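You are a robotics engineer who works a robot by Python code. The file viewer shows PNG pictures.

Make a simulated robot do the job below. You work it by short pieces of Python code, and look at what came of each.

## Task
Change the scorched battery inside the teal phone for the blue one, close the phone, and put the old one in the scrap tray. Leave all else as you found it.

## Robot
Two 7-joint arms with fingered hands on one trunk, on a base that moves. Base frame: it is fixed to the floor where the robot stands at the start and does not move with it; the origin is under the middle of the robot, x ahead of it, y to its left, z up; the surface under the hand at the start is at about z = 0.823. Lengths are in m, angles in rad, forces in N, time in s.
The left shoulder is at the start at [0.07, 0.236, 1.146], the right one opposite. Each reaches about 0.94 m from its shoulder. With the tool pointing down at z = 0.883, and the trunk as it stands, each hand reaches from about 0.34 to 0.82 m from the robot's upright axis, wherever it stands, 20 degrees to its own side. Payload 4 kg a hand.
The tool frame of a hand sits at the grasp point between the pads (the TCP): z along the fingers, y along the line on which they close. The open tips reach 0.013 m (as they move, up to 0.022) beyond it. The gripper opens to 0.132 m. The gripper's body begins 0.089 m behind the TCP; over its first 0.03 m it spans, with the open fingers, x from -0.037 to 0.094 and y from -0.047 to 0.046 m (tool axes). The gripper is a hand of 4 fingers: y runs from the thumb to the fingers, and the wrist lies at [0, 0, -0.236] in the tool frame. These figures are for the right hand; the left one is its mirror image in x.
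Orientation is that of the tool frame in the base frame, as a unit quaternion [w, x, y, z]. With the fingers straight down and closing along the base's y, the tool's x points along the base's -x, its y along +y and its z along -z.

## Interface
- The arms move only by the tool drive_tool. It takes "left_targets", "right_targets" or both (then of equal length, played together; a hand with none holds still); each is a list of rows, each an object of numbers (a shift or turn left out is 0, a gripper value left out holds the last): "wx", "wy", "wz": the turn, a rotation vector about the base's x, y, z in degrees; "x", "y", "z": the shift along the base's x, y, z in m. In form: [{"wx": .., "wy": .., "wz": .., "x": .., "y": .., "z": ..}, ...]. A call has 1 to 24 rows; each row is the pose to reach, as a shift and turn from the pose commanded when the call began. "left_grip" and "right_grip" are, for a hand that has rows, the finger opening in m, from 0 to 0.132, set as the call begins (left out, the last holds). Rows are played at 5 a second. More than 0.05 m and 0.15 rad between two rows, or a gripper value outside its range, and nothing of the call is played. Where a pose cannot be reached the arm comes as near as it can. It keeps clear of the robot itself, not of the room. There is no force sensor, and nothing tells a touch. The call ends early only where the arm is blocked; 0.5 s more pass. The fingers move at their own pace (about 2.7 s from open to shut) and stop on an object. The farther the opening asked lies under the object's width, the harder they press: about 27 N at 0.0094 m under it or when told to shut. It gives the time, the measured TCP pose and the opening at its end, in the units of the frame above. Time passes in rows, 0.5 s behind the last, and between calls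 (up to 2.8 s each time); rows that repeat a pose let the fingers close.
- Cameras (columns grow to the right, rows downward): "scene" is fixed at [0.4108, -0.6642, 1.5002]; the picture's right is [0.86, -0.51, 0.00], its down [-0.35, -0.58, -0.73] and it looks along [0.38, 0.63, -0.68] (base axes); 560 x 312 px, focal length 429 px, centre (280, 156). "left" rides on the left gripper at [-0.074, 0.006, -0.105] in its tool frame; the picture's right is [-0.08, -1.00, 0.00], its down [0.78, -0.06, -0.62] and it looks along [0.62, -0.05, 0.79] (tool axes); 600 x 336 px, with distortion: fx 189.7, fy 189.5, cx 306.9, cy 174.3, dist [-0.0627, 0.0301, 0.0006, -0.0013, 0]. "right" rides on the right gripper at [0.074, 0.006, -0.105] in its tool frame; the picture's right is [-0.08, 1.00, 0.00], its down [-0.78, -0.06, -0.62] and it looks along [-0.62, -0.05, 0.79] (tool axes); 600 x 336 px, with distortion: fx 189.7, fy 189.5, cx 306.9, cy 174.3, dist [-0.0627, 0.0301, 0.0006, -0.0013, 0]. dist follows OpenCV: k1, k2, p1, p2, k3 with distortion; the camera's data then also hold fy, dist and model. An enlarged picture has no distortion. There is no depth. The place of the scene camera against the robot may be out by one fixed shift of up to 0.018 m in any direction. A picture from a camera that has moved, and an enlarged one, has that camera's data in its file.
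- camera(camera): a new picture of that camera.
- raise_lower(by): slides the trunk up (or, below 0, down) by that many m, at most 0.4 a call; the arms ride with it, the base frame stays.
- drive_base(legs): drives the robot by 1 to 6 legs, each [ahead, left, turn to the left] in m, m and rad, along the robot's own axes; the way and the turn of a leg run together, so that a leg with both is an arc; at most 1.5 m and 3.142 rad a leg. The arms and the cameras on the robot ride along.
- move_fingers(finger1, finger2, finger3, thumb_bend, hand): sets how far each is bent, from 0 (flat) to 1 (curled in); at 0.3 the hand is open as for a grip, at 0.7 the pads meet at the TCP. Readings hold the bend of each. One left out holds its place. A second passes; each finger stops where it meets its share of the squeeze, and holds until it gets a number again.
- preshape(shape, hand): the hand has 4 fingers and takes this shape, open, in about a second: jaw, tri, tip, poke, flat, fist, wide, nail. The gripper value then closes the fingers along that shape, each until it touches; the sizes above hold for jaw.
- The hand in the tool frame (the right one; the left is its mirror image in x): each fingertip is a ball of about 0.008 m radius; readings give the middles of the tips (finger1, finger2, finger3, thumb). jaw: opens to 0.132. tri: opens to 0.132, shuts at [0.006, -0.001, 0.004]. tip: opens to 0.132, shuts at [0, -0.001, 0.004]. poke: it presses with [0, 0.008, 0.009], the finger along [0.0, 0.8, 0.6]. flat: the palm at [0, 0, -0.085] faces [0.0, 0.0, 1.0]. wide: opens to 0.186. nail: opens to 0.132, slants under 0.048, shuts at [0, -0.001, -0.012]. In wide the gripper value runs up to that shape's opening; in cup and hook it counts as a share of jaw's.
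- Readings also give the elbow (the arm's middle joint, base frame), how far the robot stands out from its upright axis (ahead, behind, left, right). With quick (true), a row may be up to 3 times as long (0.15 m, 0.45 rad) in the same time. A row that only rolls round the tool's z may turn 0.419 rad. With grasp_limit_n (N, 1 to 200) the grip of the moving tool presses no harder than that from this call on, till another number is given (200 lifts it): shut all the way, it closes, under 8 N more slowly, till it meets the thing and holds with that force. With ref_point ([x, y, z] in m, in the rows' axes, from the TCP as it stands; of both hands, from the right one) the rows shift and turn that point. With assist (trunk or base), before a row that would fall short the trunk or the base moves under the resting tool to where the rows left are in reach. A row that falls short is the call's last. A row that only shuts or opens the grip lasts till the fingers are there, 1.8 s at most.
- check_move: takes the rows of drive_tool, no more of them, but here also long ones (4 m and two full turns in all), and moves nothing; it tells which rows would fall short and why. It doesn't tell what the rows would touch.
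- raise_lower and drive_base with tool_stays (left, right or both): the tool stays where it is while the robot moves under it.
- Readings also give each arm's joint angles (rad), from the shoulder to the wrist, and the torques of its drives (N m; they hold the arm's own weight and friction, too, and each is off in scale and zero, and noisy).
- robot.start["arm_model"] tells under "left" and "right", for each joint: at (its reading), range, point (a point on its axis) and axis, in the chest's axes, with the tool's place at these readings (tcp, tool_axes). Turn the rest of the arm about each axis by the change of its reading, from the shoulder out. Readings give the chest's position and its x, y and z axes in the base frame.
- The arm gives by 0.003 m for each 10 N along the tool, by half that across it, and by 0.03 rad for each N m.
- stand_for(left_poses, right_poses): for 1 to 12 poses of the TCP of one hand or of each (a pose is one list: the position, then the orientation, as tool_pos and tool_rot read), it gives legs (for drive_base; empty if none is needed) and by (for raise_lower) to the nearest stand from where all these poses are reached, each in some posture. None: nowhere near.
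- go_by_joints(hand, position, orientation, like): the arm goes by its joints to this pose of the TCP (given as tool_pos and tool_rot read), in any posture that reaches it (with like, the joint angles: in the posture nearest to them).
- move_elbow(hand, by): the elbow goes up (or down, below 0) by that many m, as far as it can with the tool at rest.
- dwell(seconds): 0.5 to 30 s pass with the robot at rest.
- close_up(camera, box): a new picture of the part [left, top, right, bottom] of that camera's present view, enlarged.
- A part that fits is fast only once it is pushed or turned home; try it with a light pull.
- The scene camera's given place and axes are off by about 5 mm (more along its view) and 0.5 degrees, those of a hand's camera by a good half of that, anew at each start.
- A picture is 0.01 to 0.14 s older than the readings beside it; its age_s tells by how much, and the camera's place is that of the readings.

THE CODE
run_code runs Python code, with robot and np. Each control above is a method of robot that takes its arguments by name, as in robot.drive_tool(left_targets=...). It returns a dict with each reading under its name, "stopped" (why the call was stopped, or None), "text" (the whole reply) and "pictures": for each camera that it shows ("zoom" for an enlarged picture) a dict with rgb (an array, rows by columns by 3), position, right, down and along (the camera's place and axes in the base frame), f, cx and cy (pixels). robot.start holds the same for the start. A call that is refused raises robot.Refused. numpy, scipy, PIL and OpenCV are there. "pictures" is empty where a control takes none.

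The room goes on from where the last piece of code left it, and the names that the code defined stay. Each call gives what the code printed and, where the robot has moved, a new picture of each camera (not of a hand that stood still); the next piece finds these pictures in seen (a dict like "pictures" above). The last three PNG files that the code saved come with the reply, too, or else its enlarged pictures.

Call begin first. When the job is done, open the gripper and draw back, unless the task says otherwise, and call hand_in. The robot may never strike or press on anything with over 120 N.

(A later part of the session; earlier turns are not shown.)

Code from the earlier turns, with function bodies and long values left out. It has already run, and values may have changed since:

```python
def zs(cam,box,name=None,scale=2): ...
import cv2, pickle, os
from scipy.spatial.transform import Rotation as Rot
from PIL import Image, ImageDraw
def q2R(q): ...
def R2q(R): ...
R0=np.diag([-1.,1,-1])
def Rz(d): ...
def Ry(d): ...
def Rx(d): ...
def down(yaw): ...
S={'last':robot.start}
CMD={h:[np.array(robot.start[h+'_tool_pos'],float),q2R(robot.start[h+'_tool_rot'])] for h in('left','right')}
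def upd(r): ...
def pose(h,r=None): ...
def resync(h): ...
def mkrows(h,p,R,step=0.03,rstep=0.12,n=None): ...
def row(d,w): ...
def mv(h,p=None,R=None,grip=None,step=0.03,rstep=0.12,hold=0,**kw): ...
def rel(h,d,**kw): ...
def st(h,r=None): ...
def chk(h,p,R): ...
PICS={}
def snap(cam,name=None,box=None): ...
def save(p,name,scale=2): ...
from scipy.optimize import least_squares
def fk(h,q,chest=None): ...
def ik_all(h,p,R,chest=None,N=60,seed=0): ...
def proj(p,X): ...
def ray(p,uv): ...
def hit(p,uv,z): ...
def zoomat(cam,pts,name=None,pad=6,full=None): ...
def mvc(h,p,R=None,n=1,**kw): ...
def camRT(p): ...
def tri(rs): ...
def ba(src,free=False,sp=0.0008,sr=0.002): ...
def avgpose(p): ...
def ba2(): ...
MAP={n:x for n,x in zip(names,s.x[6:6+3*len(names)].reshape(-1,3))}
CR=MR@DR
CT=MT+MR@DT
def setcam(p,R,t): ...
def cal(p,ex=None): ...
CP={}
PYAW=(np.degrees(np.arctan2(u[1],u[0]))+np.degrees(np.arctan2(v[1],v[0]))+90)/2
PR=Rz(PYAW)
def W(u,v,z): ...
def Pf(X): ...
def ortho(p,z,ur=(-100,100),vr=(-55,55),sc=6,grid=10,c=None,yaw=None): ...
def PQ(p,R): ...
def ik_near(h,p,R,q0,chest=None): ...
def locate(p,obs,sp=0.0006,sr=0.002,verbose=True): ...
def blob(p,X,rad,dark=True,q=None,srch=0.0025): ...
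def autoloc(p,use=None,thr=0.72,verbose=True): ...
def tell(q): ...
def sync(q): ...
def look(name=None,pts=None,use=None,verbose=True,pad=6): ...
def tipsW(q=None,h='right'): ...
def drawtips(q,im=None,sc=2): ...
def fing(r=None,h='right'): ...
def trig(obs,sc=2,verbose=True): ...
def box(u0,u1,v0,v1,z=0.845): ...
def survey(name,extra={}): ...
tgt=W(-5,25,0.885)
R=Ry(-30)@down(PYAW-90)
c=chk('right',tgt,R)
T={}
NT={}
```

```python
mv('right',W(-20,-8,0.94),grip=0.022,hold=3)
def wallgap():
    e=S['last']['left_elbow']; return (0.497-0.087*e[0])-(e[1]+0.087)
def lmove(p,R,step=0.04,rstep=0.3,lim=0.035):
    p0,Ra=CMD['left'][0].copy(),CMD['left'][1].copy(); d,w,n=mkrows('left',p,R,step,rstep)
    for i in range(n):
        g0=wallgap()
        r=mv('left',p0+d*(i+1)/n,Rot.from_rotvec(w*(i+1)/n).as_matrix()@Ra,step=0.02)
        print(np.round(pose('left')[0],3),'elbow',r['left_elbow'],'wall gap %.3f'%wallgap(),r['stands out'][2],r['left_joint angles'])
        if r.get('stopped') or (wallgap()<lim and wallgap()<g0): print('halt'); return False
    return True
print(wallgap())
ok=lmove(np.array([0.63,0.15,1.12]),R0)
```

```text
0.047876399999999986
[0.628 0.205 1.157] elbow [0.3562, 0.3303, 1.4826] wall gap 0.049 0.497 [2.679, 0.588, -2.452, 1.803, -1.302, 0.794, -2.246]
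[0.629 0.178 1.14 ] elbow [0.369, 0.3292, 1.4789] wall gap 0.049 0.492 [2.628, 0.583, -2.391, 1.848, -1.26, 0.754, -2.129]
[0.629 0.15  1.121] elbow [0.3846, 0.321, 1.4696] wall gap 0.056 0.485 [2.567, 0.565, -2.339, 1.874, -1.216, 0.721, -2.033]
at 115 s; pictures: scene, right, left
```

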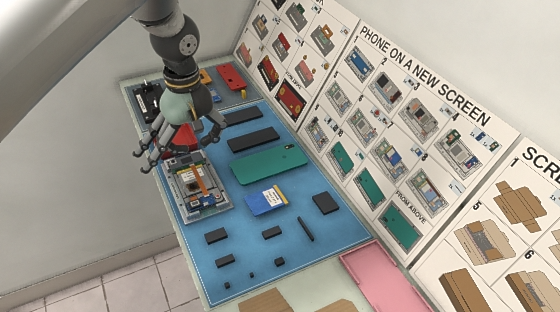

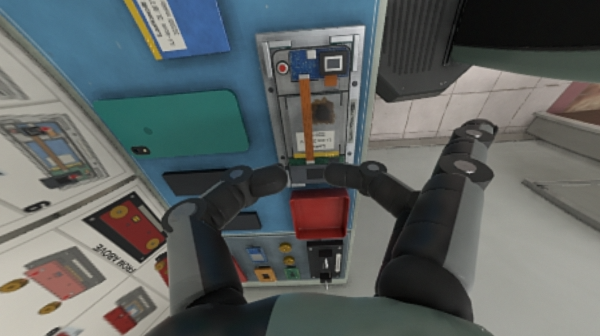

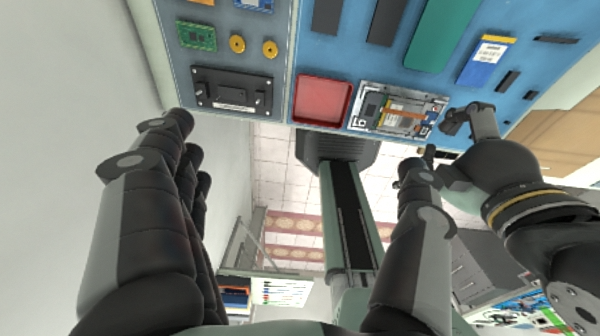

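```python
def tiltv(d): return Rot.from_rotvec(PR[:,1]*np.radians(d)).as_matrix()   # about phone v axis
def tiltu(d): return Rot.from_rotvec(PR[:,0]*np.radians(d)).as_matrix()
print(tiltv(12)@down(PYAW)@np.array([0,0,1.]))
ok=lmove(W(140,0,1.02),down(PYAW))
if ok: ok=lmove(W(125,-5,0.90),tiltv(10)@down(PYAW))
```

```text
[-0.0181 -0.2071 -0.9781]
[0.62  0.138 1.103] elbow [0.3919, 0.3291, 1.4583] wall gap 0.047 0.492 [2.515, 0.593, -2.271, 1.937, -1.225, 0.66, -1.662]
[0.609 0.127 1.081] elbow [0.4042, 0.3321, 1.4482] wall gap 0.043 0.494 [2.47, 0.606, -2.236, 1.986, -1.21, 0.614, -1.304]
[0.601 0.115 1.061] elbow [0.4113, 0.3358, 1.4357] wall gap 0.038 0.499 [2.409, 0.623, -2.187, 2.04, -1.211, 0.546, -0.948]
[0.594 0.105 1.042] elbow [0.4246, 0.3341, 1.4234] wall gap 0.039 0.496 [2.36, 0.618, -2.162, 2.077, -1.192, 0.501, -0.592]
[0.582 0.095 1.023] elbow [0.4343, 0.3316, 1.4094] wall gap 0.041 0.495 [2.295, 0.618, -2.122, 2.112, -1.19, 0.447, -0.243]
[0.585 0.089 0.991] elbow [0.4415, 0.3399, 1.3938] wall gap 0.032 0.501 [2.236, 0.632, -2.154, 2.121, -1.121, 0.374, -0.237]
halt
at 120 s; pictures: scene, left
```

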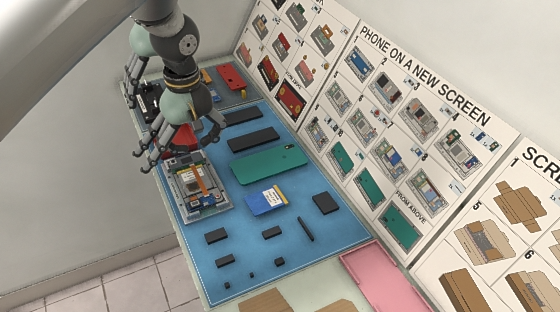

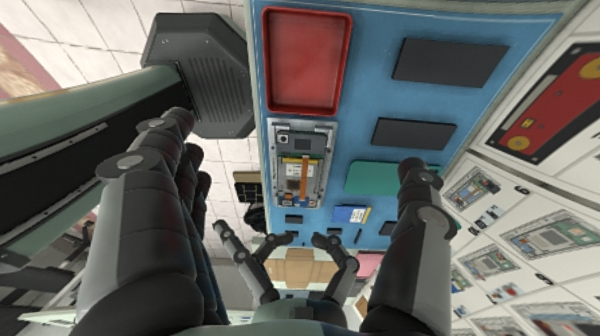

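```python
r=upd(robot.move_elbow(hand='left',by=0.02)); print(r['left_elbow'],wallgap(),r['left_joint angles'],r['stands out'])
f=snap('left'); P=pose('right')[0]
z=zoomat('left',np.array([P+[a,0,b] for a in(-0.045,0.045) for b in(-0.01,0.03)]),full=f,pad=2); save(z,'a.png')
```

```text
[0.4377, 0.3266, 1.4141] 0.04532010000000003 [2.316, 0.588, -2.258, 2.129, -1.021, 0.401, -0.215] [0.542, 0.288, 0.489, 0.307]
at 121 s; pictures: scene, a.png
```

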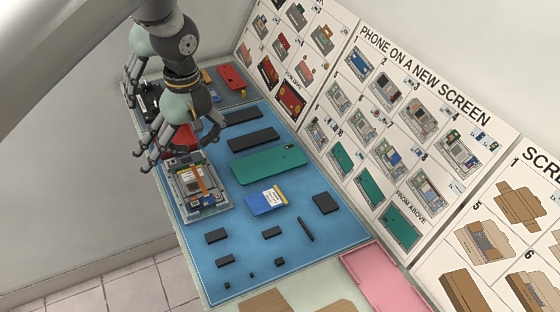

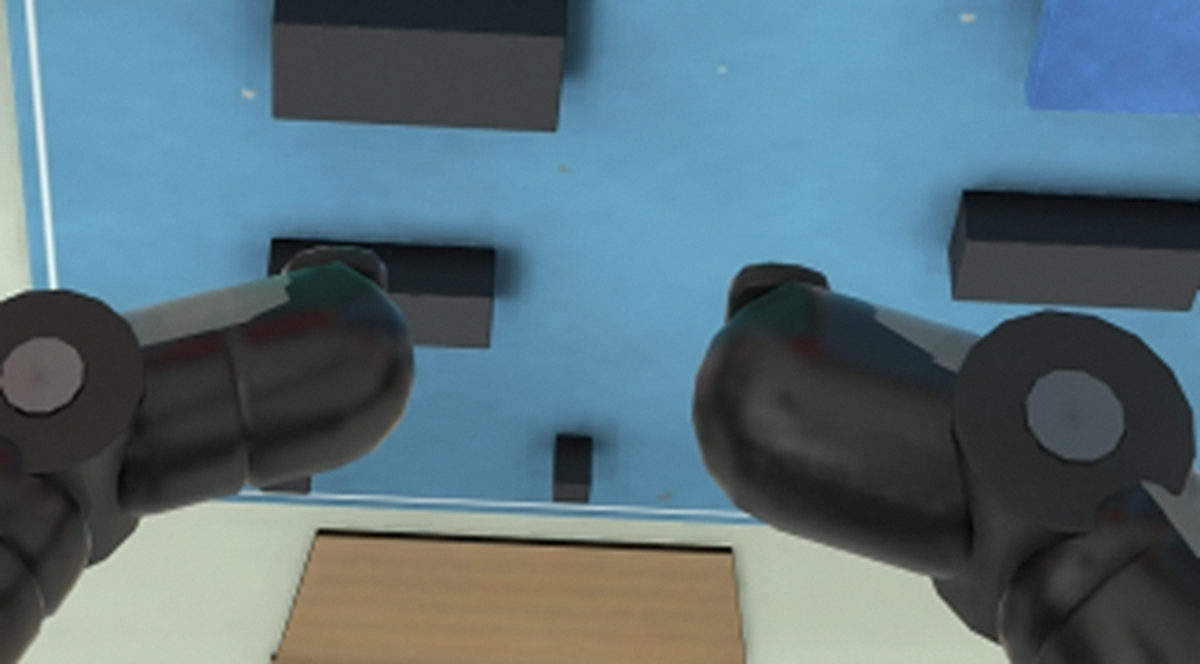

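```python
def lmove2(p,R,step=0.03,rstep=0.3):
    p0,Ra=CMD['left'][0].copy(),CMD['left'][1].copy(); d,w,n=mkrows('left',p,R,step,rstep)
    for i in range(n):
        for k in range(3):
            if wallgap()<0.055:
                g0=wallgap(); r=upd(robot.move_elbow(hand='left',by=0.02))
                if wallgap()<g0+0.002: break
        if wallgap()<0.03: print('halt',wallgap()); return False
        r=mv('left',p0+d*(i+1)/n,Rot.from_rotvec(w*(i+1)/n).as_matrix()@Ra,step=0.02)
        print(np.round(pose('left')[0],3),'elbow',r['left_elbow'],'wall gap %.3f'%wallgap(),r['stands out'][2],r['left_joint angles'])
        if r.get('stopped'): return False
    return True
ok=lmove2(W(125,-5,0.895),tiltv(10)@down(PYAW))
r=upd(robot.dwell(seconds=0.6))
f=snap('left'); P=pose('right')[0]
z=zoomat('left',np.array([P+[a,0,b] for a in(-0.045,0.045) for b in(-0.01,0.03)]),full=f,pad=2); save(z,'a.png')
z=zoomat('left',box(-85,85,-52,52,0.835),full=f,pad=2); save(z,'b.png'); PICS['L0']=z
```

```text
[0.584 0.086 0.967] elbow [0.437, 0.3244, 1.4107] wall gap 0.048 0.489 [2.307, 0.576, -2.342, 2.136, -0.911, 0.363, -0.209]
[0.585 0.085 0.943] elbow [0.4479, 0.3235, 1.4044] wall gap 0.048 0.486 [2.276, 0.565, -2.398, 2.129, -0.831, 0.319, -0.218]
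[0.586 0.083 0.92 ] elbow [0.4539, 0.3207, 1.3973] wall gap 0.050 0.484 [2.244, 0.553, -2.461, 2.117, -0.738, 0.284, -0.232]
[0.588 0.079 0.896] elbow [0.4617, 0.3123, 1.3903] wall gap 0.058 0.477 [2.213, 0.529, -2.527, 2.103, -0.637, 0.248, -0.239]
at 127 s; pictures: scene, left, a.png, b.png
```

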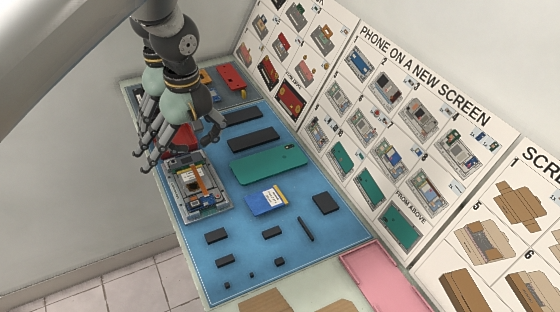

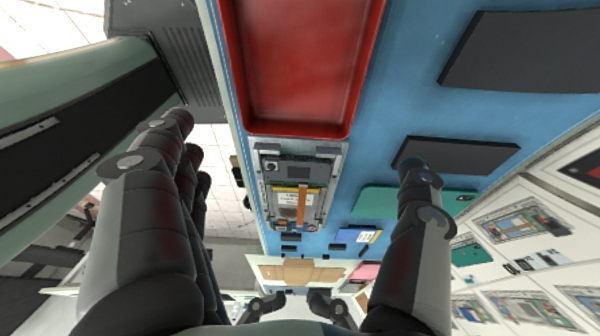

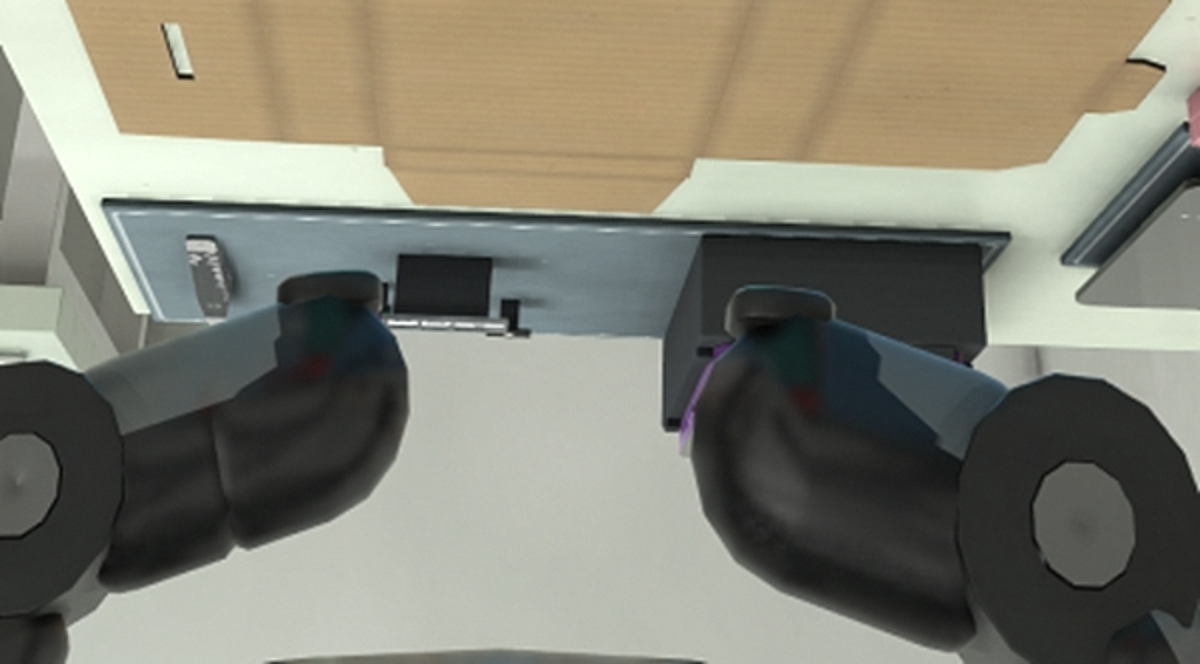

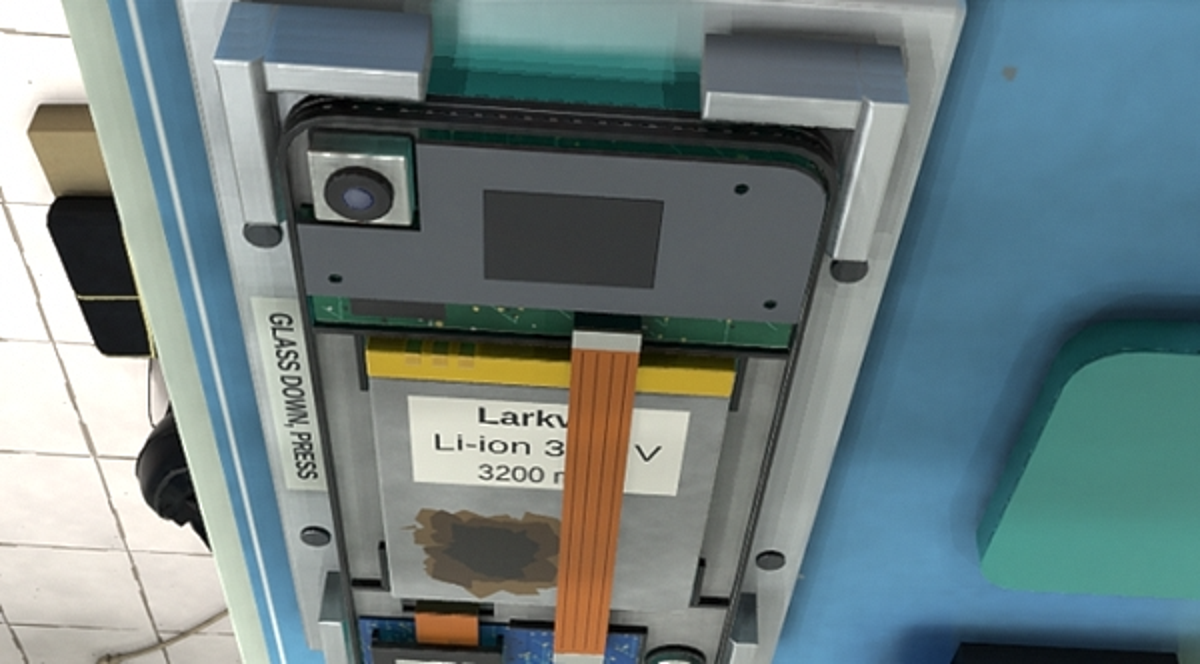

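```python
SC=8
def patch(q,X,half,yaw=None):
    n=int(half*SC); U,V=np.meshgrid(np.arange(-n,n+1)/SC*1e-3,np.arange(-n,n+1)/SC*1e-3)
    Xs=X+np.c_[U.ravel(),V.ravel(),0*U.ravel()]@PR.T
    if ((Xs-q['position'])@q['along']).min()<0.01: return None
    uv=(proj(q,Xs)-0.5).astype(np.float32).reshape(U.shape+(2,))
    H,Wd=q['rgb'].shape[:2]
    if uv[...,0].min()<0 or uv[...,1].min()<0 or uv[...,0].max()>Wd-1 or uv[...,1].max()>H-1: return None
    g=cv2.remap(q['rgb'].astype(np.float32).mean(2),uv[...,0],uv[...,1],cv2.INTER_CUBIC)
    g=np.log(np.maximum(g,0)+10)
    return cv2.GaussianBlur(g,(0,0),1.5)-cv2.GaussianBlur(g,(0,0),12)
def match(q,X,Tm,half,srch=2.0):
    g=patch(q,X,half+srch)
    if g is None: return None,0
    c=cv2.matchTemplate(g,Tm,cv2.TM_CCOEFF_NORMED); j,i=np.unravel_index(c.argmax(),c.shape)
    if not(0<i<c.shape[1]-1 and 0<j<c.shape[0]-1): return None,0
    di=0.5*(c[j,i-1]-c[j,i+1])/(c[j,i-1]-2*c[j,i]+c[j,i+1]); dj=0.5*(c[j-1,i]-c[j+1,i])/(c[j-1,i]-2*c[j,i]+c[j+1,i])
    d=np.array([i+di-(c.shape[1]-1)/2,j+dj-(c.shape[0]-1)/2,0])/SC*1e-3
    return X+PR@d,float(c.max())
def templ(q,X,half):
    g=patch(q,X,half+1.5)
    if g is None: g=patch(q,X,half); return g
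    m=int((half+1.5)*SC)-int(half*SC); return g[m:-m,m:-m].copy()
TM={}
def addT(n,ref,others,u,v,z,half,fix=False):
    X=W(u,v,z); Tm=templ(CP[ref],X,half)
    if Tm is None: print(n,'outside'); return
    rs=[(CP[ref]['position'],X-CP[ref]['position'])]; cs=[]
    for o in others:
        Y,c=match(CP[o],X,Tm,half); cs.append(round(c,2))
        if Y is not None and c>0.5: rs.append((CP[o]['position'],Y-CP[o]['position']))
    if len(rs)>1 and not fix: X=tri(rs)
    TM[n]=(X,templ(CP[ref],X,half),half); print(n,Pf(X),cs)
for n,(u,v) in {'sh1':(54,-14),'sh2':(54,10),'sh3':(72,10),'sh4':(72,-14),'h1':(52,-31),'h2':(52,31),'h3':(75,-24)}.items(): addT(n,'i1T',['i3T','i2T'],u,v,0.8465,2.2)
addT('g1','i1T',['i3T','i2T'],41.5,-27,0.8434,3); addT('g2','i1T',['i3T','i2T'],41.5,8,0.8434,3); addT('g3','i1T',['i3T','i2T'],41.5,32,0.8434,2.2)
addT('b1','i2B',['i3B','i1B'],-66,-13,0.8434,3.5); addT('b2','i2B',['i3B','i1B'],-74,-13,0.8434,3.5); addT('b3','i2B',['i3B','i1B'],-65,-2,0.8434,3)
addT('sp1','i2B',['i3B','i1B'],-62,13,0.8483,2.5); addT('sp2','i2B',['i3B','i1B'],-62,27,0.8483,2.5); addT('sp3','i2B',['i3B'],-72,13,0.8483,2.5); addT('sp4','i2B',['i3B'],-72,27,0.8483,2.5)
addT('red','i2B',['i3B'],-66.3,-28,0.8465,3.8)
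addT('gl1','i1',['i3','i2'],-18,44.5,0.8305,3.5); addT('gl2','i1',['i3','i2'],18,44.5,0.8305,3.5)
```

```text
sh1 [ 53.9895 -14.0023   0.8465] [0.98, 0.99]
sh2 [54.0014  9.9936  0.8465] [0.98, 0.99]
sh3 [72.0129  9.9921  0.8465] [0.98, 1.0]
sh4 [ 72.012  -14.0018   0.8465] [0.98, 1.0]
h1 [ 52.1042 -31.0053   0.8464] [0.98, 0.99]
h2 [52.0563 30.9886  0.8464] [0.98, 0.99]
h3 [ 75.1294 -23.9984   0.8465] [0.98, 0.98]
g1 [ 41.5764 -26.9393   0.8435] [0.93, 0.71]
g2 [41.5639  8.0483  0.8435] [0.97, 0.77]
g3 [41.5466 31.9671  0.8434] [0.77, 0.91]
b1 [-65.9739 -13.0134   0.8433] [0.76, 0]
b2 [-73.9673 -13.0202   0.8433] [0.94, 0]
b3 [-64.9684  -2.0118   0.8433] [0.72, 0]
sp1 [-61.9432  12.9801   0.8482] [0.97, 0]
sp2 [-61.9602  27.0161   0.8482] [0.97, 0]
sp3 [-71.9879  13.0031   0.8482] [0.92]
sp4 [-71.9739  27.0181   0.8482] [0.91]
red [-65.9934 -28.2564   0.8454] [0.85]
gl1 [-18.0894  44.4197   0.8309] [0.93, 0.94]
gl2 [17.8272 44.4444  0.8309] [0.76, 0.96]
at 127 s; pictures: none, as the robot has not moved
```

```python
def refine(q,obs,sp,sr,piv):
    R,t=camRT(q)
    def mk(x):
        Q=Rot.from_rotvec(x[3:]).as_matrix(); return Q@R,piv+x[:3]+Q@(t-piv)
    Xs=np.array([o[0] for o in obs]); D=np.array([o[1] for o in obs])  # D: unit dirs in camera axes
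    def res(x):
        R2,t2=mk(x); c=(Xs-t2)@R2; n=np.linalg.norm(c,axis=1)[:,None]
        return np.r_[((c/n-D)*n/0.00006).ravel(),x[:3]/sp,x[3:]/sr]
    s=least_squares(res,np.zeros(6),x_scale=1e-3,loss='soft_l1',f_scale=2.0)
    return mk(s.x),s.x,np.linalg.norm(s.fun[:-6].reshape(-1,3),axis=1)*0.06
def camdir(q,uv):
    d=ray(q,uv)[0]@camRT(q)[0]; return d/np.linalg.norm(d)
LM={}
def calL(p):
    R,t=avgposeL(p); return setcam(p,R@LM['DR'],t+R@LM['DT'])
def avgposeL(p): return camRT(p)
z=PICS['L0']
obs=[(X,camdir(z,np.array(uv)/2)) for X,uv in [(T['sh3'],(484,190)),(T['sh4'],(664,200)),(T['sh1'],(654,289)),(T['sh2'],(483,278)),(T['h3'],(741,189)),(T['h1'],(770,305)),(T['h2'],(335,279)),(MAP['sNa'],(315,536)),(MAP['sFa'],(770,561)),(T['lab2'],(409,395)),(T['lab1'],(688,410))]]
(R2,t2),x,e=refine(z,obs,0.003,0.005,z['position']); print(x*1e3,e)
R,t=camRT(z); LM['DR']=R.T@R2; LM['DT']=R.T@(t2-t)
def loc(ps,cam,verbose=True,skip=(),thr=0.7,srch=2.5):
    q0=cal(ps[0]) if cam=='right' else calL(ps[0]); R,t=camRT(q0)
    piv=t-R@CR.T@CT if cam=='right' else t+R[:,2]*0.13
    Rc,tc=R,t; used=[]; e=np.zeros(1); x=np.zeros(6)
    for it in range(2):
        obs=[];used=[]
        for n,(X,Tm,half) in TM.items():
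            if n in skip: continue
            best=None
            for p in sorted(ps,key=lambda p:-p['f']):
                q=setcam(p,Rc,tc); Y,c=match(q,X,Tm,half,srch if it==0 else 1.0)
                if Y is not None and c>thr:
                    d=(Y-tc)@Rc; obs.append((X,d/np.linalg.norm(d))); used.append(n); break
        if len(obs)==0: break
        (Rc,tc),x,e=refine(q0,obs,0.0007 if cam=='right' else 0.001,0.002,piv)
    out=[setcam(p,Rc,tc) for p in ps]
    if cam=='right':
        Rt=Rc@CR.T
        for q in out: q['true']=(tc-Rt@CT,Rt)
    if verbose: print(cam,'marks',len(used),'dx',np.round(x*1e3,1),'err max %.2f med %.2f'%(e.max(),np.median(e)),[used[i] for i in np.where(e>0.3)[0]] if used else '')
    return out
def lookR(name,extra=None,verbose=True,skip=()):
    f=snap('right'); ps=[]; H,Wd=f['rgb'].shape[:2]
    for b in ([extra] if extra is not None else [])+[box(-82,0,-48,48),box(0,82,-48,48)]:
        uv=proj(f,b)
        if uv[:,1].max()<15 or uv[:,1].min()>H-15 or uv[:,0].max()<15 or uv[:,0].min()>Wd-15: continue
        ps.append(zoomat('right',b,full=f,pad=2))
    out=loc(ps+[f],'right',verbose,skip); CP[name]=out[0]; CP[name+'*']=out
    if verbose: tell(out[0])
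    return out[0]
def lookL(name,b,verbose=True,skip=()):
    f=snap('left'); ps=[zoomat('left',b,full=f,pad=1),zoomat('left',box(-80,80,-40,40),full=f,pad=2)]
    out=loc(ps,'left',verbose,skip); CP[name]=out[0]; CP[name+'*']=out; return out[0]
def flip(q,name,sc=2):
    im=Image.fromarray(q['rgb'][::-1,::-1]); im.resize((im.width*sc,im.height*sc),Image.BICUBIC).save(name)
P=pose('right')[0]
qr=lookR('t0',np.array([P+PR@[a,b,0.011] for a in(-0.012,0.012) for b in(-0.035,0.035)])); print(Pf(P))
ql=lookL('tl0',np.array([P+PR@[0,a,b] for a in(-0.045,0.045) for b in(-0.01,0.03)]))
# nail profile in tool coordinates (plane x=0) from the left picture
Pt,Rt=qr['true']
def toolplane(q,Pt,Rt,yr=(-40,40),zr=(-30,10),sc=14,x=0):
    Y,Z=np.meshgrid(np.arange(yr[0]*sc,yr[1]*sc)/sc,np.arange(zr[0]*sc,zr[1]*sc)/sc)
    X=Pt+np.c_[0*Y.ravel()+x,Y.ravel(),Z.ravel()]*1e-3@Rt.T
    uv=(proj(q,X)-0.5).astype(np.float32).reshape(Y.shape+(2,))
    a=cv2.remap(q['rgb'],uv[...,0],uv[...,1],cv2.INTER_CUBIC); a=(255*(a/255.)**0.7).astype(np.uint8)
    im=Image.fromarray(a); d=ImageDraw.Draw(im,'RGBA')
    for k in range(yr[0],yr[1],5): d.line([(k-yr[0])*sc,0,(k-yr[0])*sc,im.height],fill=(255,255,0,70)); d.text(((k-yr[0])*sc+2,2),str(k),fill=(255,0,0,255))
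    for k in range(zr[0],zr[1],5): d.line([0,(k-zr[0])*sc,im.width,(k-zr[0])*sc],fill=(255,255,0,70)); d.text((2,(k-zr[0])*sc+2),str(k),fill=(255,0,0,255))
    return im
toolplane(ql,Pt,Rt).save('a.png'); toolplane(qr,Pt,Rt).save('b.png'); fing()
print('left cam in tool',Rt.T@(ql['position']-Pt))
```

```text
[ 5.3422 -2.6869 -4.8885  7.0024  4.4277 -0.5353] [0.1065 0.0335 0.2354 0.2137 0.0685 0.1052 0.1146 0.021  0.0509 0.2255 0.3856]
right marks 19 dx [ 0.3  0.7 -0.3  1.1  0.9  0.9] err max 0.87 med 0.04 ['sh3']
true tool: u,v,z [-18.7549  -8.7033   0.9409] rot about u,v,z [ 0.22 -0.07  0.31]
[-20.015   -7.8872   0.9406]
left marks 12 dx [-0.  -0.2 -0.5 -3.1  0.  -1.9] err max 0.18 med 0.05 []
gap 0.0219 bend [0.04, 0.69, 0.0, 0.52] tips [[23.7, 99.4, -9.5], [-0.6, 18.7, -10.5], [-23.0, 102.9, -13.0], [0.3, -21.0, -12.7]]
left cam in tool [-0.2306  0.0048 -0.0414]
at 127 s; pictures: a.png, b.png
```

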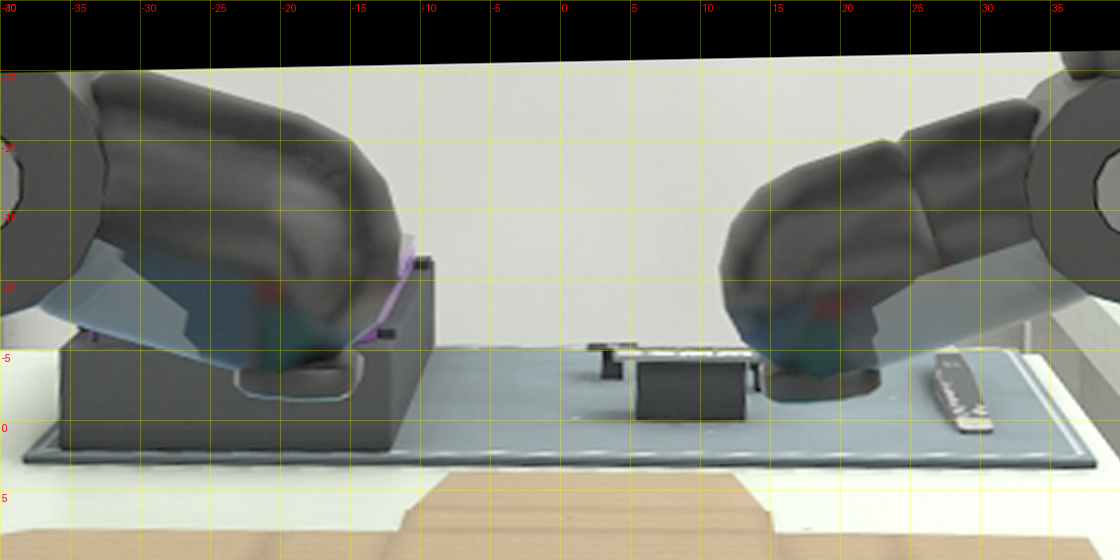

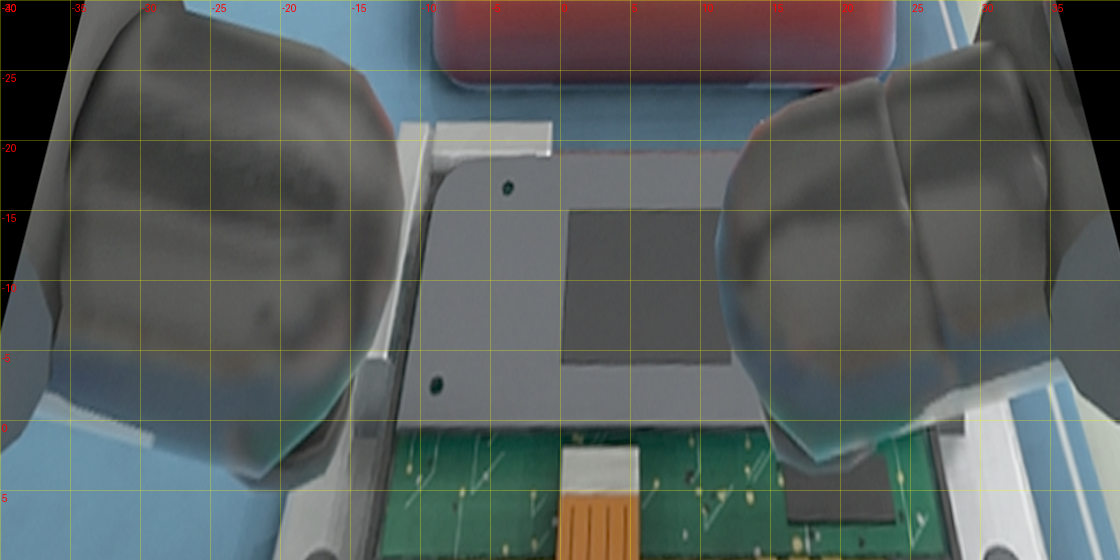

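```python
ims=[]
for g in(0.012,0.004):
    r=mv('right',grip=g,hold=6,grasp_limit_n=5); fing()
    P=pose('right')[0]
    qr=lookR('t0',verbose=False); ql=lookL('tl0',np.array([P+PR@[0,a,b] for a in(-0.045,0.045) for b in(-0.01,0.03)]),verbose=False)
    ims.append(toolplane(ql,*qr['true'],zr=(-20,5)))
def stack(ims,name):
    o=Image.new('RGB',(max(i.width for i in ims),sum(i.height for i in ims))); y=0
    for i in ims: o.paste(i,(0,y)); y+=i.height
    o.save(name)
stack(ims,'a.png')
r=mv('right',grip=0.016,hold=5); fing()
```

```text
gap 0.0113 bend [0.01, 0.72, 0.01, 0.56] tips [[22.5, 102.2, -11.8], [0.3, 14.4, -11.4], [-22.8, 101.7, -11.2], [0.3, -15.5, -11.3]]
gap 0.0039 bend [0.03, 0.74, 0.03, 0.89] tips [[23.4, 100.1, -9.9], [-0.2, 9.8, -10.8], [-23.3, 99.8, -9.9], [-0.2, -11.6, -13.1]]
gap 0.0155 bend [0.03, 0.71, 0.03, 0.54] tips [[23.4, 100.1, -9.9], [-0.9, 16.0, -10.9], [-23.3, 99.8, -9.9], [0.2, -17.8, -12.8]]
at 133 s; pictures: scene, right, a.png
```

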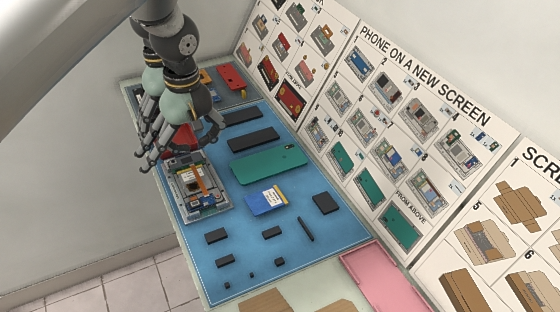

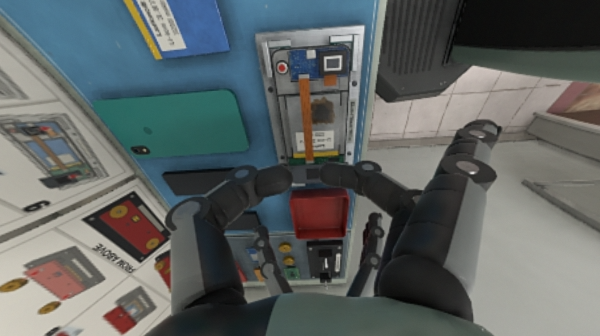

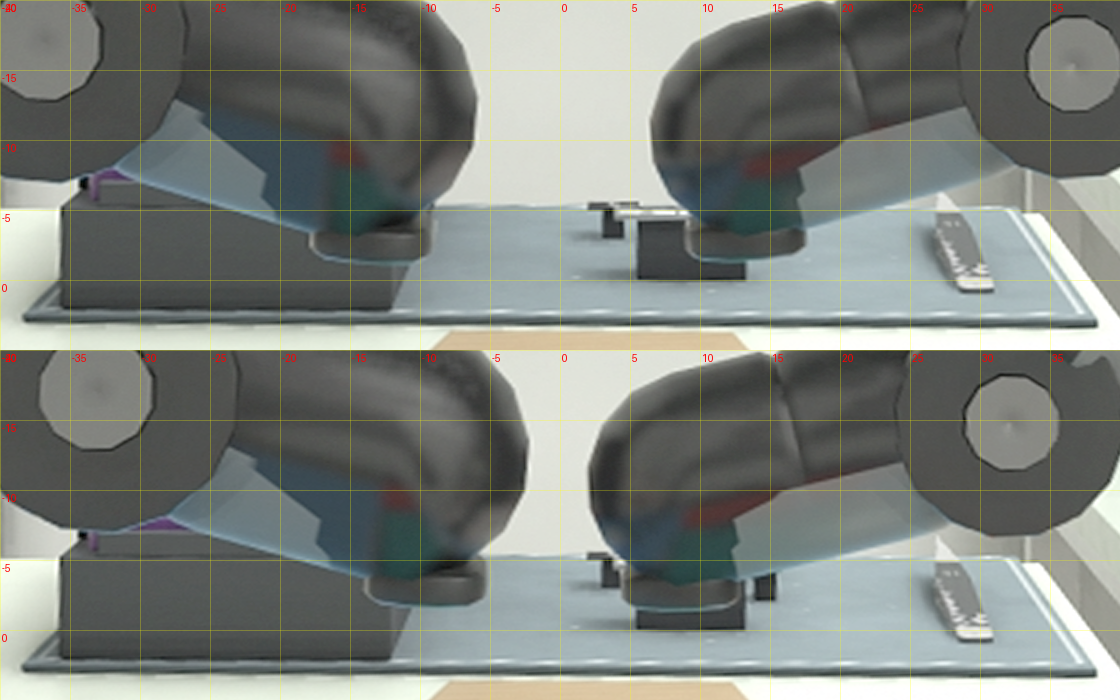

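```python
def servo(p,R,tol=0.00025,rtol=0.25,n=4,name='s',extra=None,skip=(),step=0.004):
    for i in range(n+1):
        q=lookR(name,extra,verbose=False,skip=skip); P,Rt=q['true']
        e=(P-p)@PR; er=PR.T@Rot.from_matrix(Rt@R.T).as_rotvec(degrees=True)
        print('  servo err mm',np.round(e*1e3,2),'deg',np.round(er,2))
        if (np.abs(e).max()<tol and np.abs(er).max()<rtol) or i==n: break
        sync(q); r=mv('right',p,R,step=step,hold=2)
        if r.get('stopped'): break
    return q
FU,FV=-7.25,-7.5
NB=box(FU-22,FU+22,FV-24,FV+24,0.848)
mv('right',W(FU,FV,0.87),down(PYAW),step=0.015,hold=1)
q=servo(W(FU,FV,0.850),down(PYAW),extra=NB); st('right')
ql=lookL('tl',box(FU-15,FU+15,FV-30,FV+30,0.852)); flip(ql,'a.png'); save(q,'b.png')
```

```text
servo err mm [-0.6  -0.22 21.02] deg [0.29 0.01 0.27]
  servo err mm [ 0.66 -0.52 -1.22] deg [-0.13 -0.08 -0.07]
  servo err mm [0.31 0.48 0.23] deg [-0.18 -0.12 -0.03]
  servo err mm [0.32 0.47 0.14] deg [-0.16 -0.12 -0.04]
  servo err mm [-0.69  0.54  0.43] deg [ 0.14  0.39 -0.04]
right t 138.5 pos [ 0.5793 -0.0526  0.8511] err mm [-0.   0.1  1.1] rot err [-0.48  0.18  0.04] gap 0.0155 q [1.977, -0.058, -2.253, 1.791, -0.815, 0.26, 0.323] tq [12.53, 4.22, 7.06, -1.53, 0.04, -0.2, -0.04]
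left marks 12 dx [-0.  -0.2 -0.5 -2.9 -0.3 -1.9] err max 0.16 med 0.04 []
at 139 s; pictures: scene, right, a.png, b.png
```

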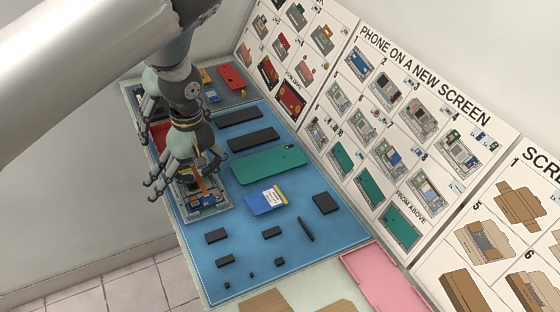

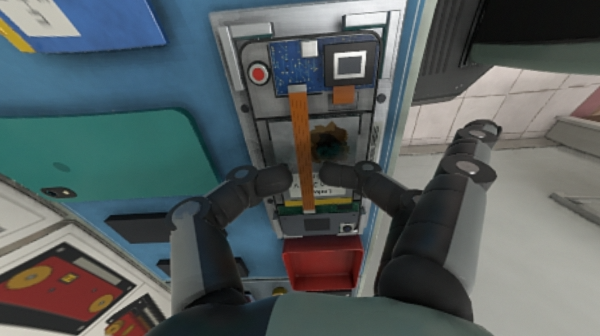

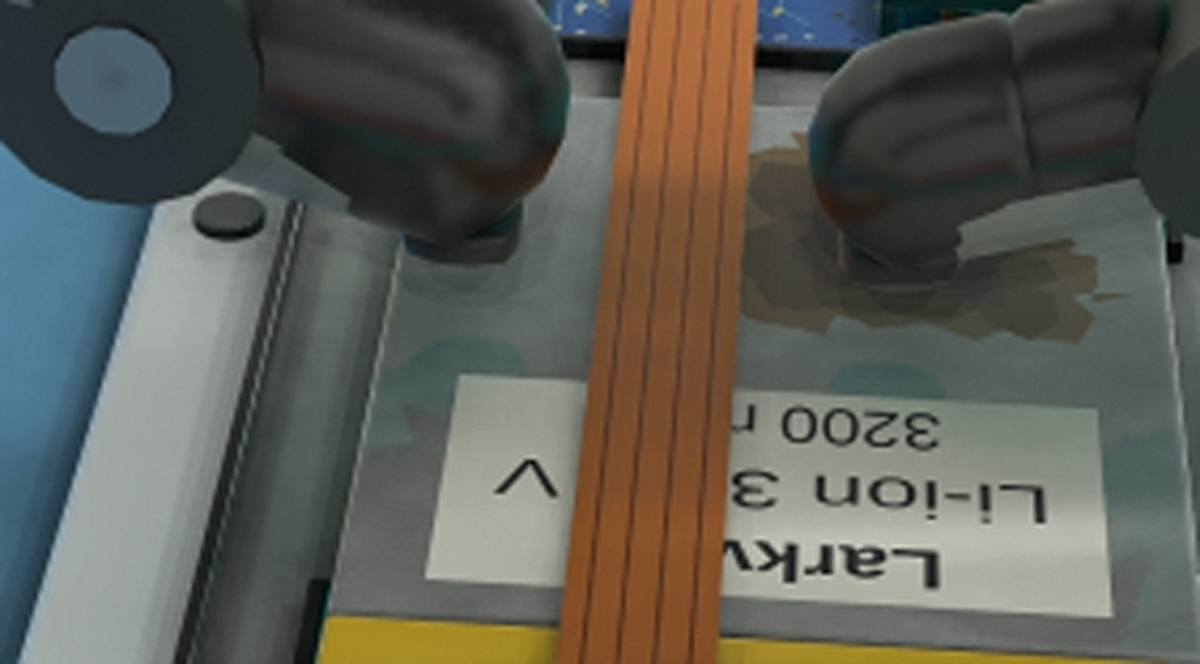

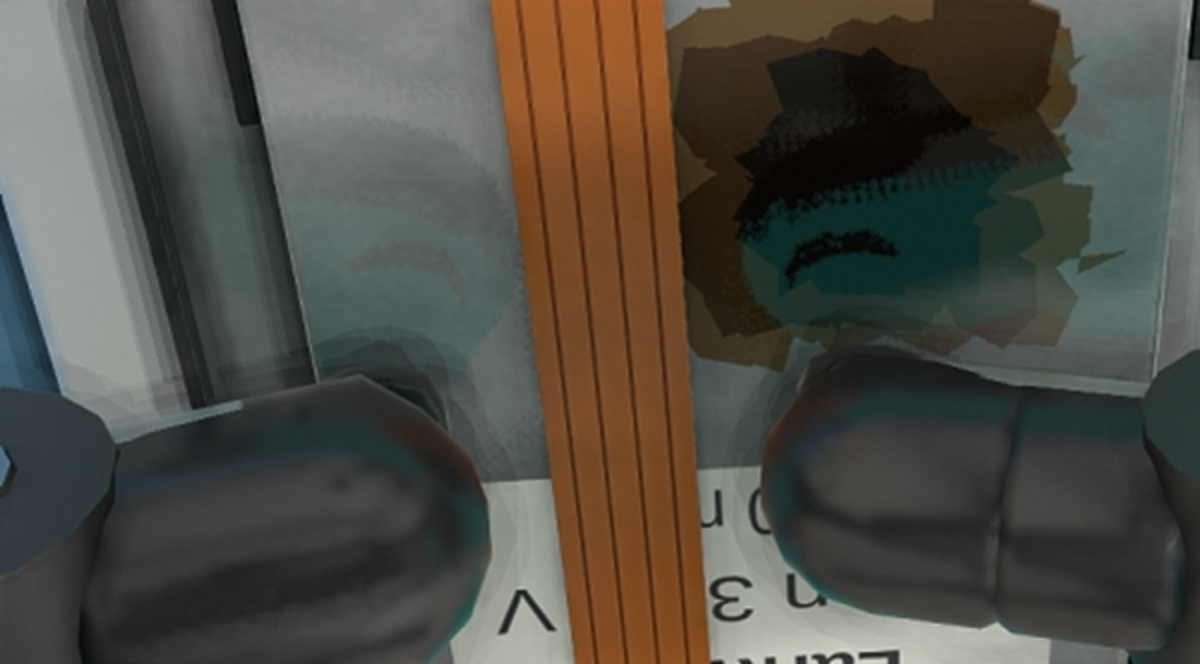

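```python
def stepz(u,v,zs,extra=None,R=None,skip=(),name='s'):
    for zz in zs:
        r=mv('right',W(u,v,zz),R,step=0.002,hold=1)
        q=lookR(name,extra,verbose=False,skip=skip); P,Rt=q['true']
        print('cmd %.4f'%zz,'true',np.round(Pf(P),4),'lag mm %.2f'%((P[2]-zz)*1e3),np.round(PR.T@Rot.from_matrix(Rt@CMD['right'][1].T).as_rotvec(degrees=True),2),r['right_joint torques'],r['right_finger_gap'])
        if r.get('stopped'): break
    return q
sync(q)
q=stepz(FU,FV,[0.848,0.8465,0.8455,0.8447,0.844],NB,down(PYAW)); fing()
ql=lookL('tl',box(FU-15,FU+15,FV-30,FV+30,0.85)); flip(ql,'a.png'); save(q,'b.png')
```

```text
cmd 0.8480 true [-7.4329 -7.6063  0.848 ] lag mm 0.05 [ 0.4  -0.22 -0.05] [12.42, 5.14, 5.92, -2.43, 0.14, -0.09, -0.1] 0.0155
cmd 0.8465 true [-7.6666 -7.2249  0.8465] lag mm -0.03 [ 0.39 -0.19 -0.07] [12.24, 4.82, 6.26, -1.64, 0.12, -0.19, 0.07] 0.0155
cmd 0.8455 true [-7.3592 -7.5392  0.8454] lag mm -0.14 [ 0.43 -0.25 -0.07] [11.96, 5.25, 5.84, -1.35, 0.18, -0.17, 0.12] 0.0155
cmd 0.8447 true [-7.4375 -7.9133  0.8451] lag mm 0.36 [ 0.41 -0.23 -0.06] [12.17, 4.37, 6.26, -3.02, 0.08, -0.07, -0.07] 0.0155
cmd 0.8440 true [-8.1816 -8.0523  0.8439] lag mm -0.13 [ 0.37 -0.18 -0.08] [11.85, 4.71, 6.86, -1.8, 0.14, -0.02, 0.13] 0.0155
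gap 0.0155 bend [0.03, 0.71, 0.03, 0.54] tips [[23.4, 100.1, -9.9], [-0.9, 16.0, -10.9], [-23.3, 99.8, -9.9], [0.2, -17.8, -12.8]]
left marks 12 dx [-0.1 -0.1 -0.5 -2.8 -0.5 -1.9] err max 0.18 med 0.04 []
at 142 s; pictures: scene, right, a.png, b.png
```

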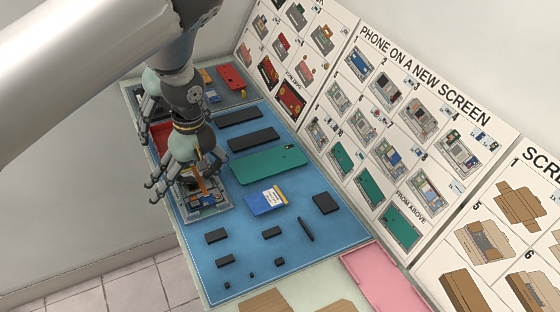

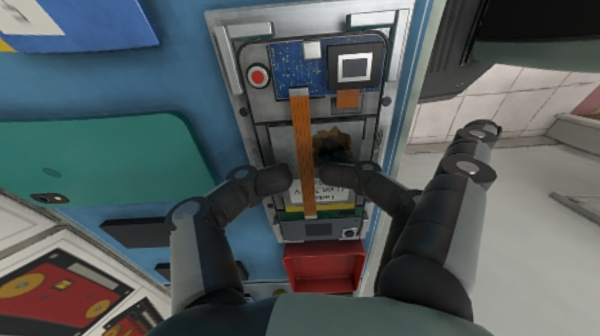

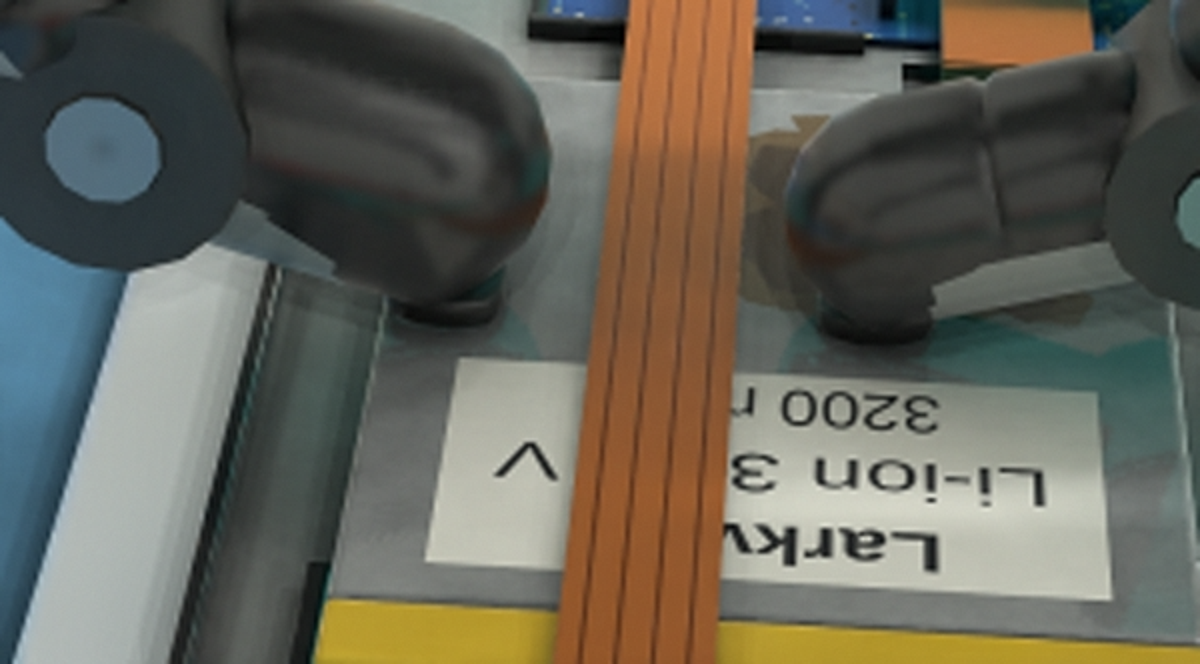

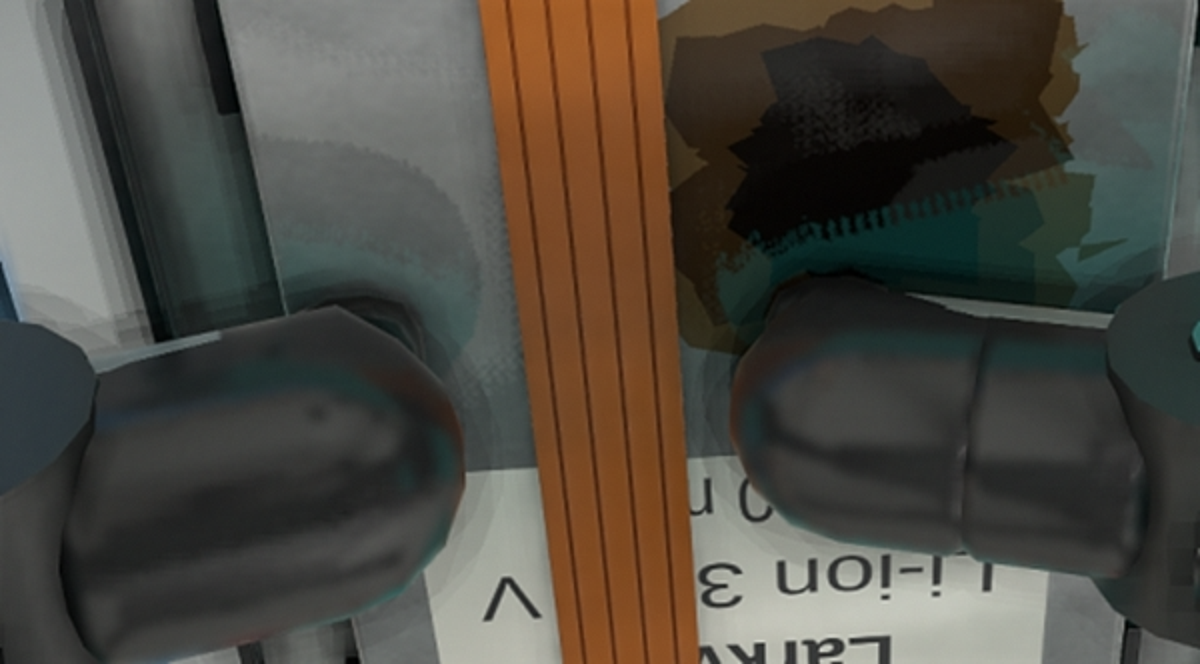

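```python
FB=[255,140,355,196]
def fshift(a,b):
    out=[]
    for (x0,x1,y0,y1) in[(10,200,150,300),(420,590,130,290)]:
        A=a['rgb'].astype(np.float32).mean(2); B=b['rgb'].astype(np.float32).mean(2)
        hp=lambda g: cv2.GaussianBlur(g,(0,0),1.2)-cv2.GaussianBlur(g,(0,0),6)
        c=cv2.matchTemplate(hp(B),hp(A)[y0:y1,x0:x1],cv2.TM_CCOEFF_NORMED); j,i=np.unravel_index(c.argmax(),c.shape); out.append((int(i-x0),int(j-y0),round(float(c.max()),2)))
    return out
f0=snap('right',None,FB); ims=[toolplane(ql,*q['true'],zr=(-15,6))]
for zz in(0.8433,0.8426):
    q=stepz(FU+0.5,FV+0.4,[zz],NB); f1=snap('right',None,FB); print(fshift(f0,f1)); fing()
    ql=lookL('tl',box(FU-15,FU+15,FV-30,FV+30,0.85),verbose=False); ims.append(toolplane(ql,*q['true'],zr=(-15,6)))
stack(ims,'a.png'); save(f1,'b.png')
```

```text
cmd 0.8433 true [-7.379  -7.3268  0.8437] lag mm 0.41 [ 0.4  -0.19 -0.04] [12.32, 4.95, 6.38, -1.72, 0.23, -0.2, -0.01] 0.0162
[(-1, 0, 0.89), (-5, -1, 0.85)]
gap 0.0162 bend [0.03, 0.71, 0.03, 0.54] tips [[23.4, 100.1, -9.9], [-0.9, 16.0, -10.9], [-23.3, 99.8, -9.9], [0.2, -17.8, -12.8]]
cmd 0.8426 true [-7.1355 -7.3653  0.8435] lag mm 0.92 [ 0.4  -0.23 -0.04] [11.89, 4.9, 5.89, -2.22, 0.06, -0.32, -0.02] 0.0163
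[(-1, 1, 0.87), (-5, 0, 0.81)]
gap 0.0163 bend [0.03, 0.71, 0.03, 0.54] tips [[23.4, 100.1, -9.9], [-0.9, 16.0, -10.9], [-23.3, 99.8, -9.9], [0.2, -17.8, -12.8]]
at 143 s; pictures: scene, a.png, b.png
```

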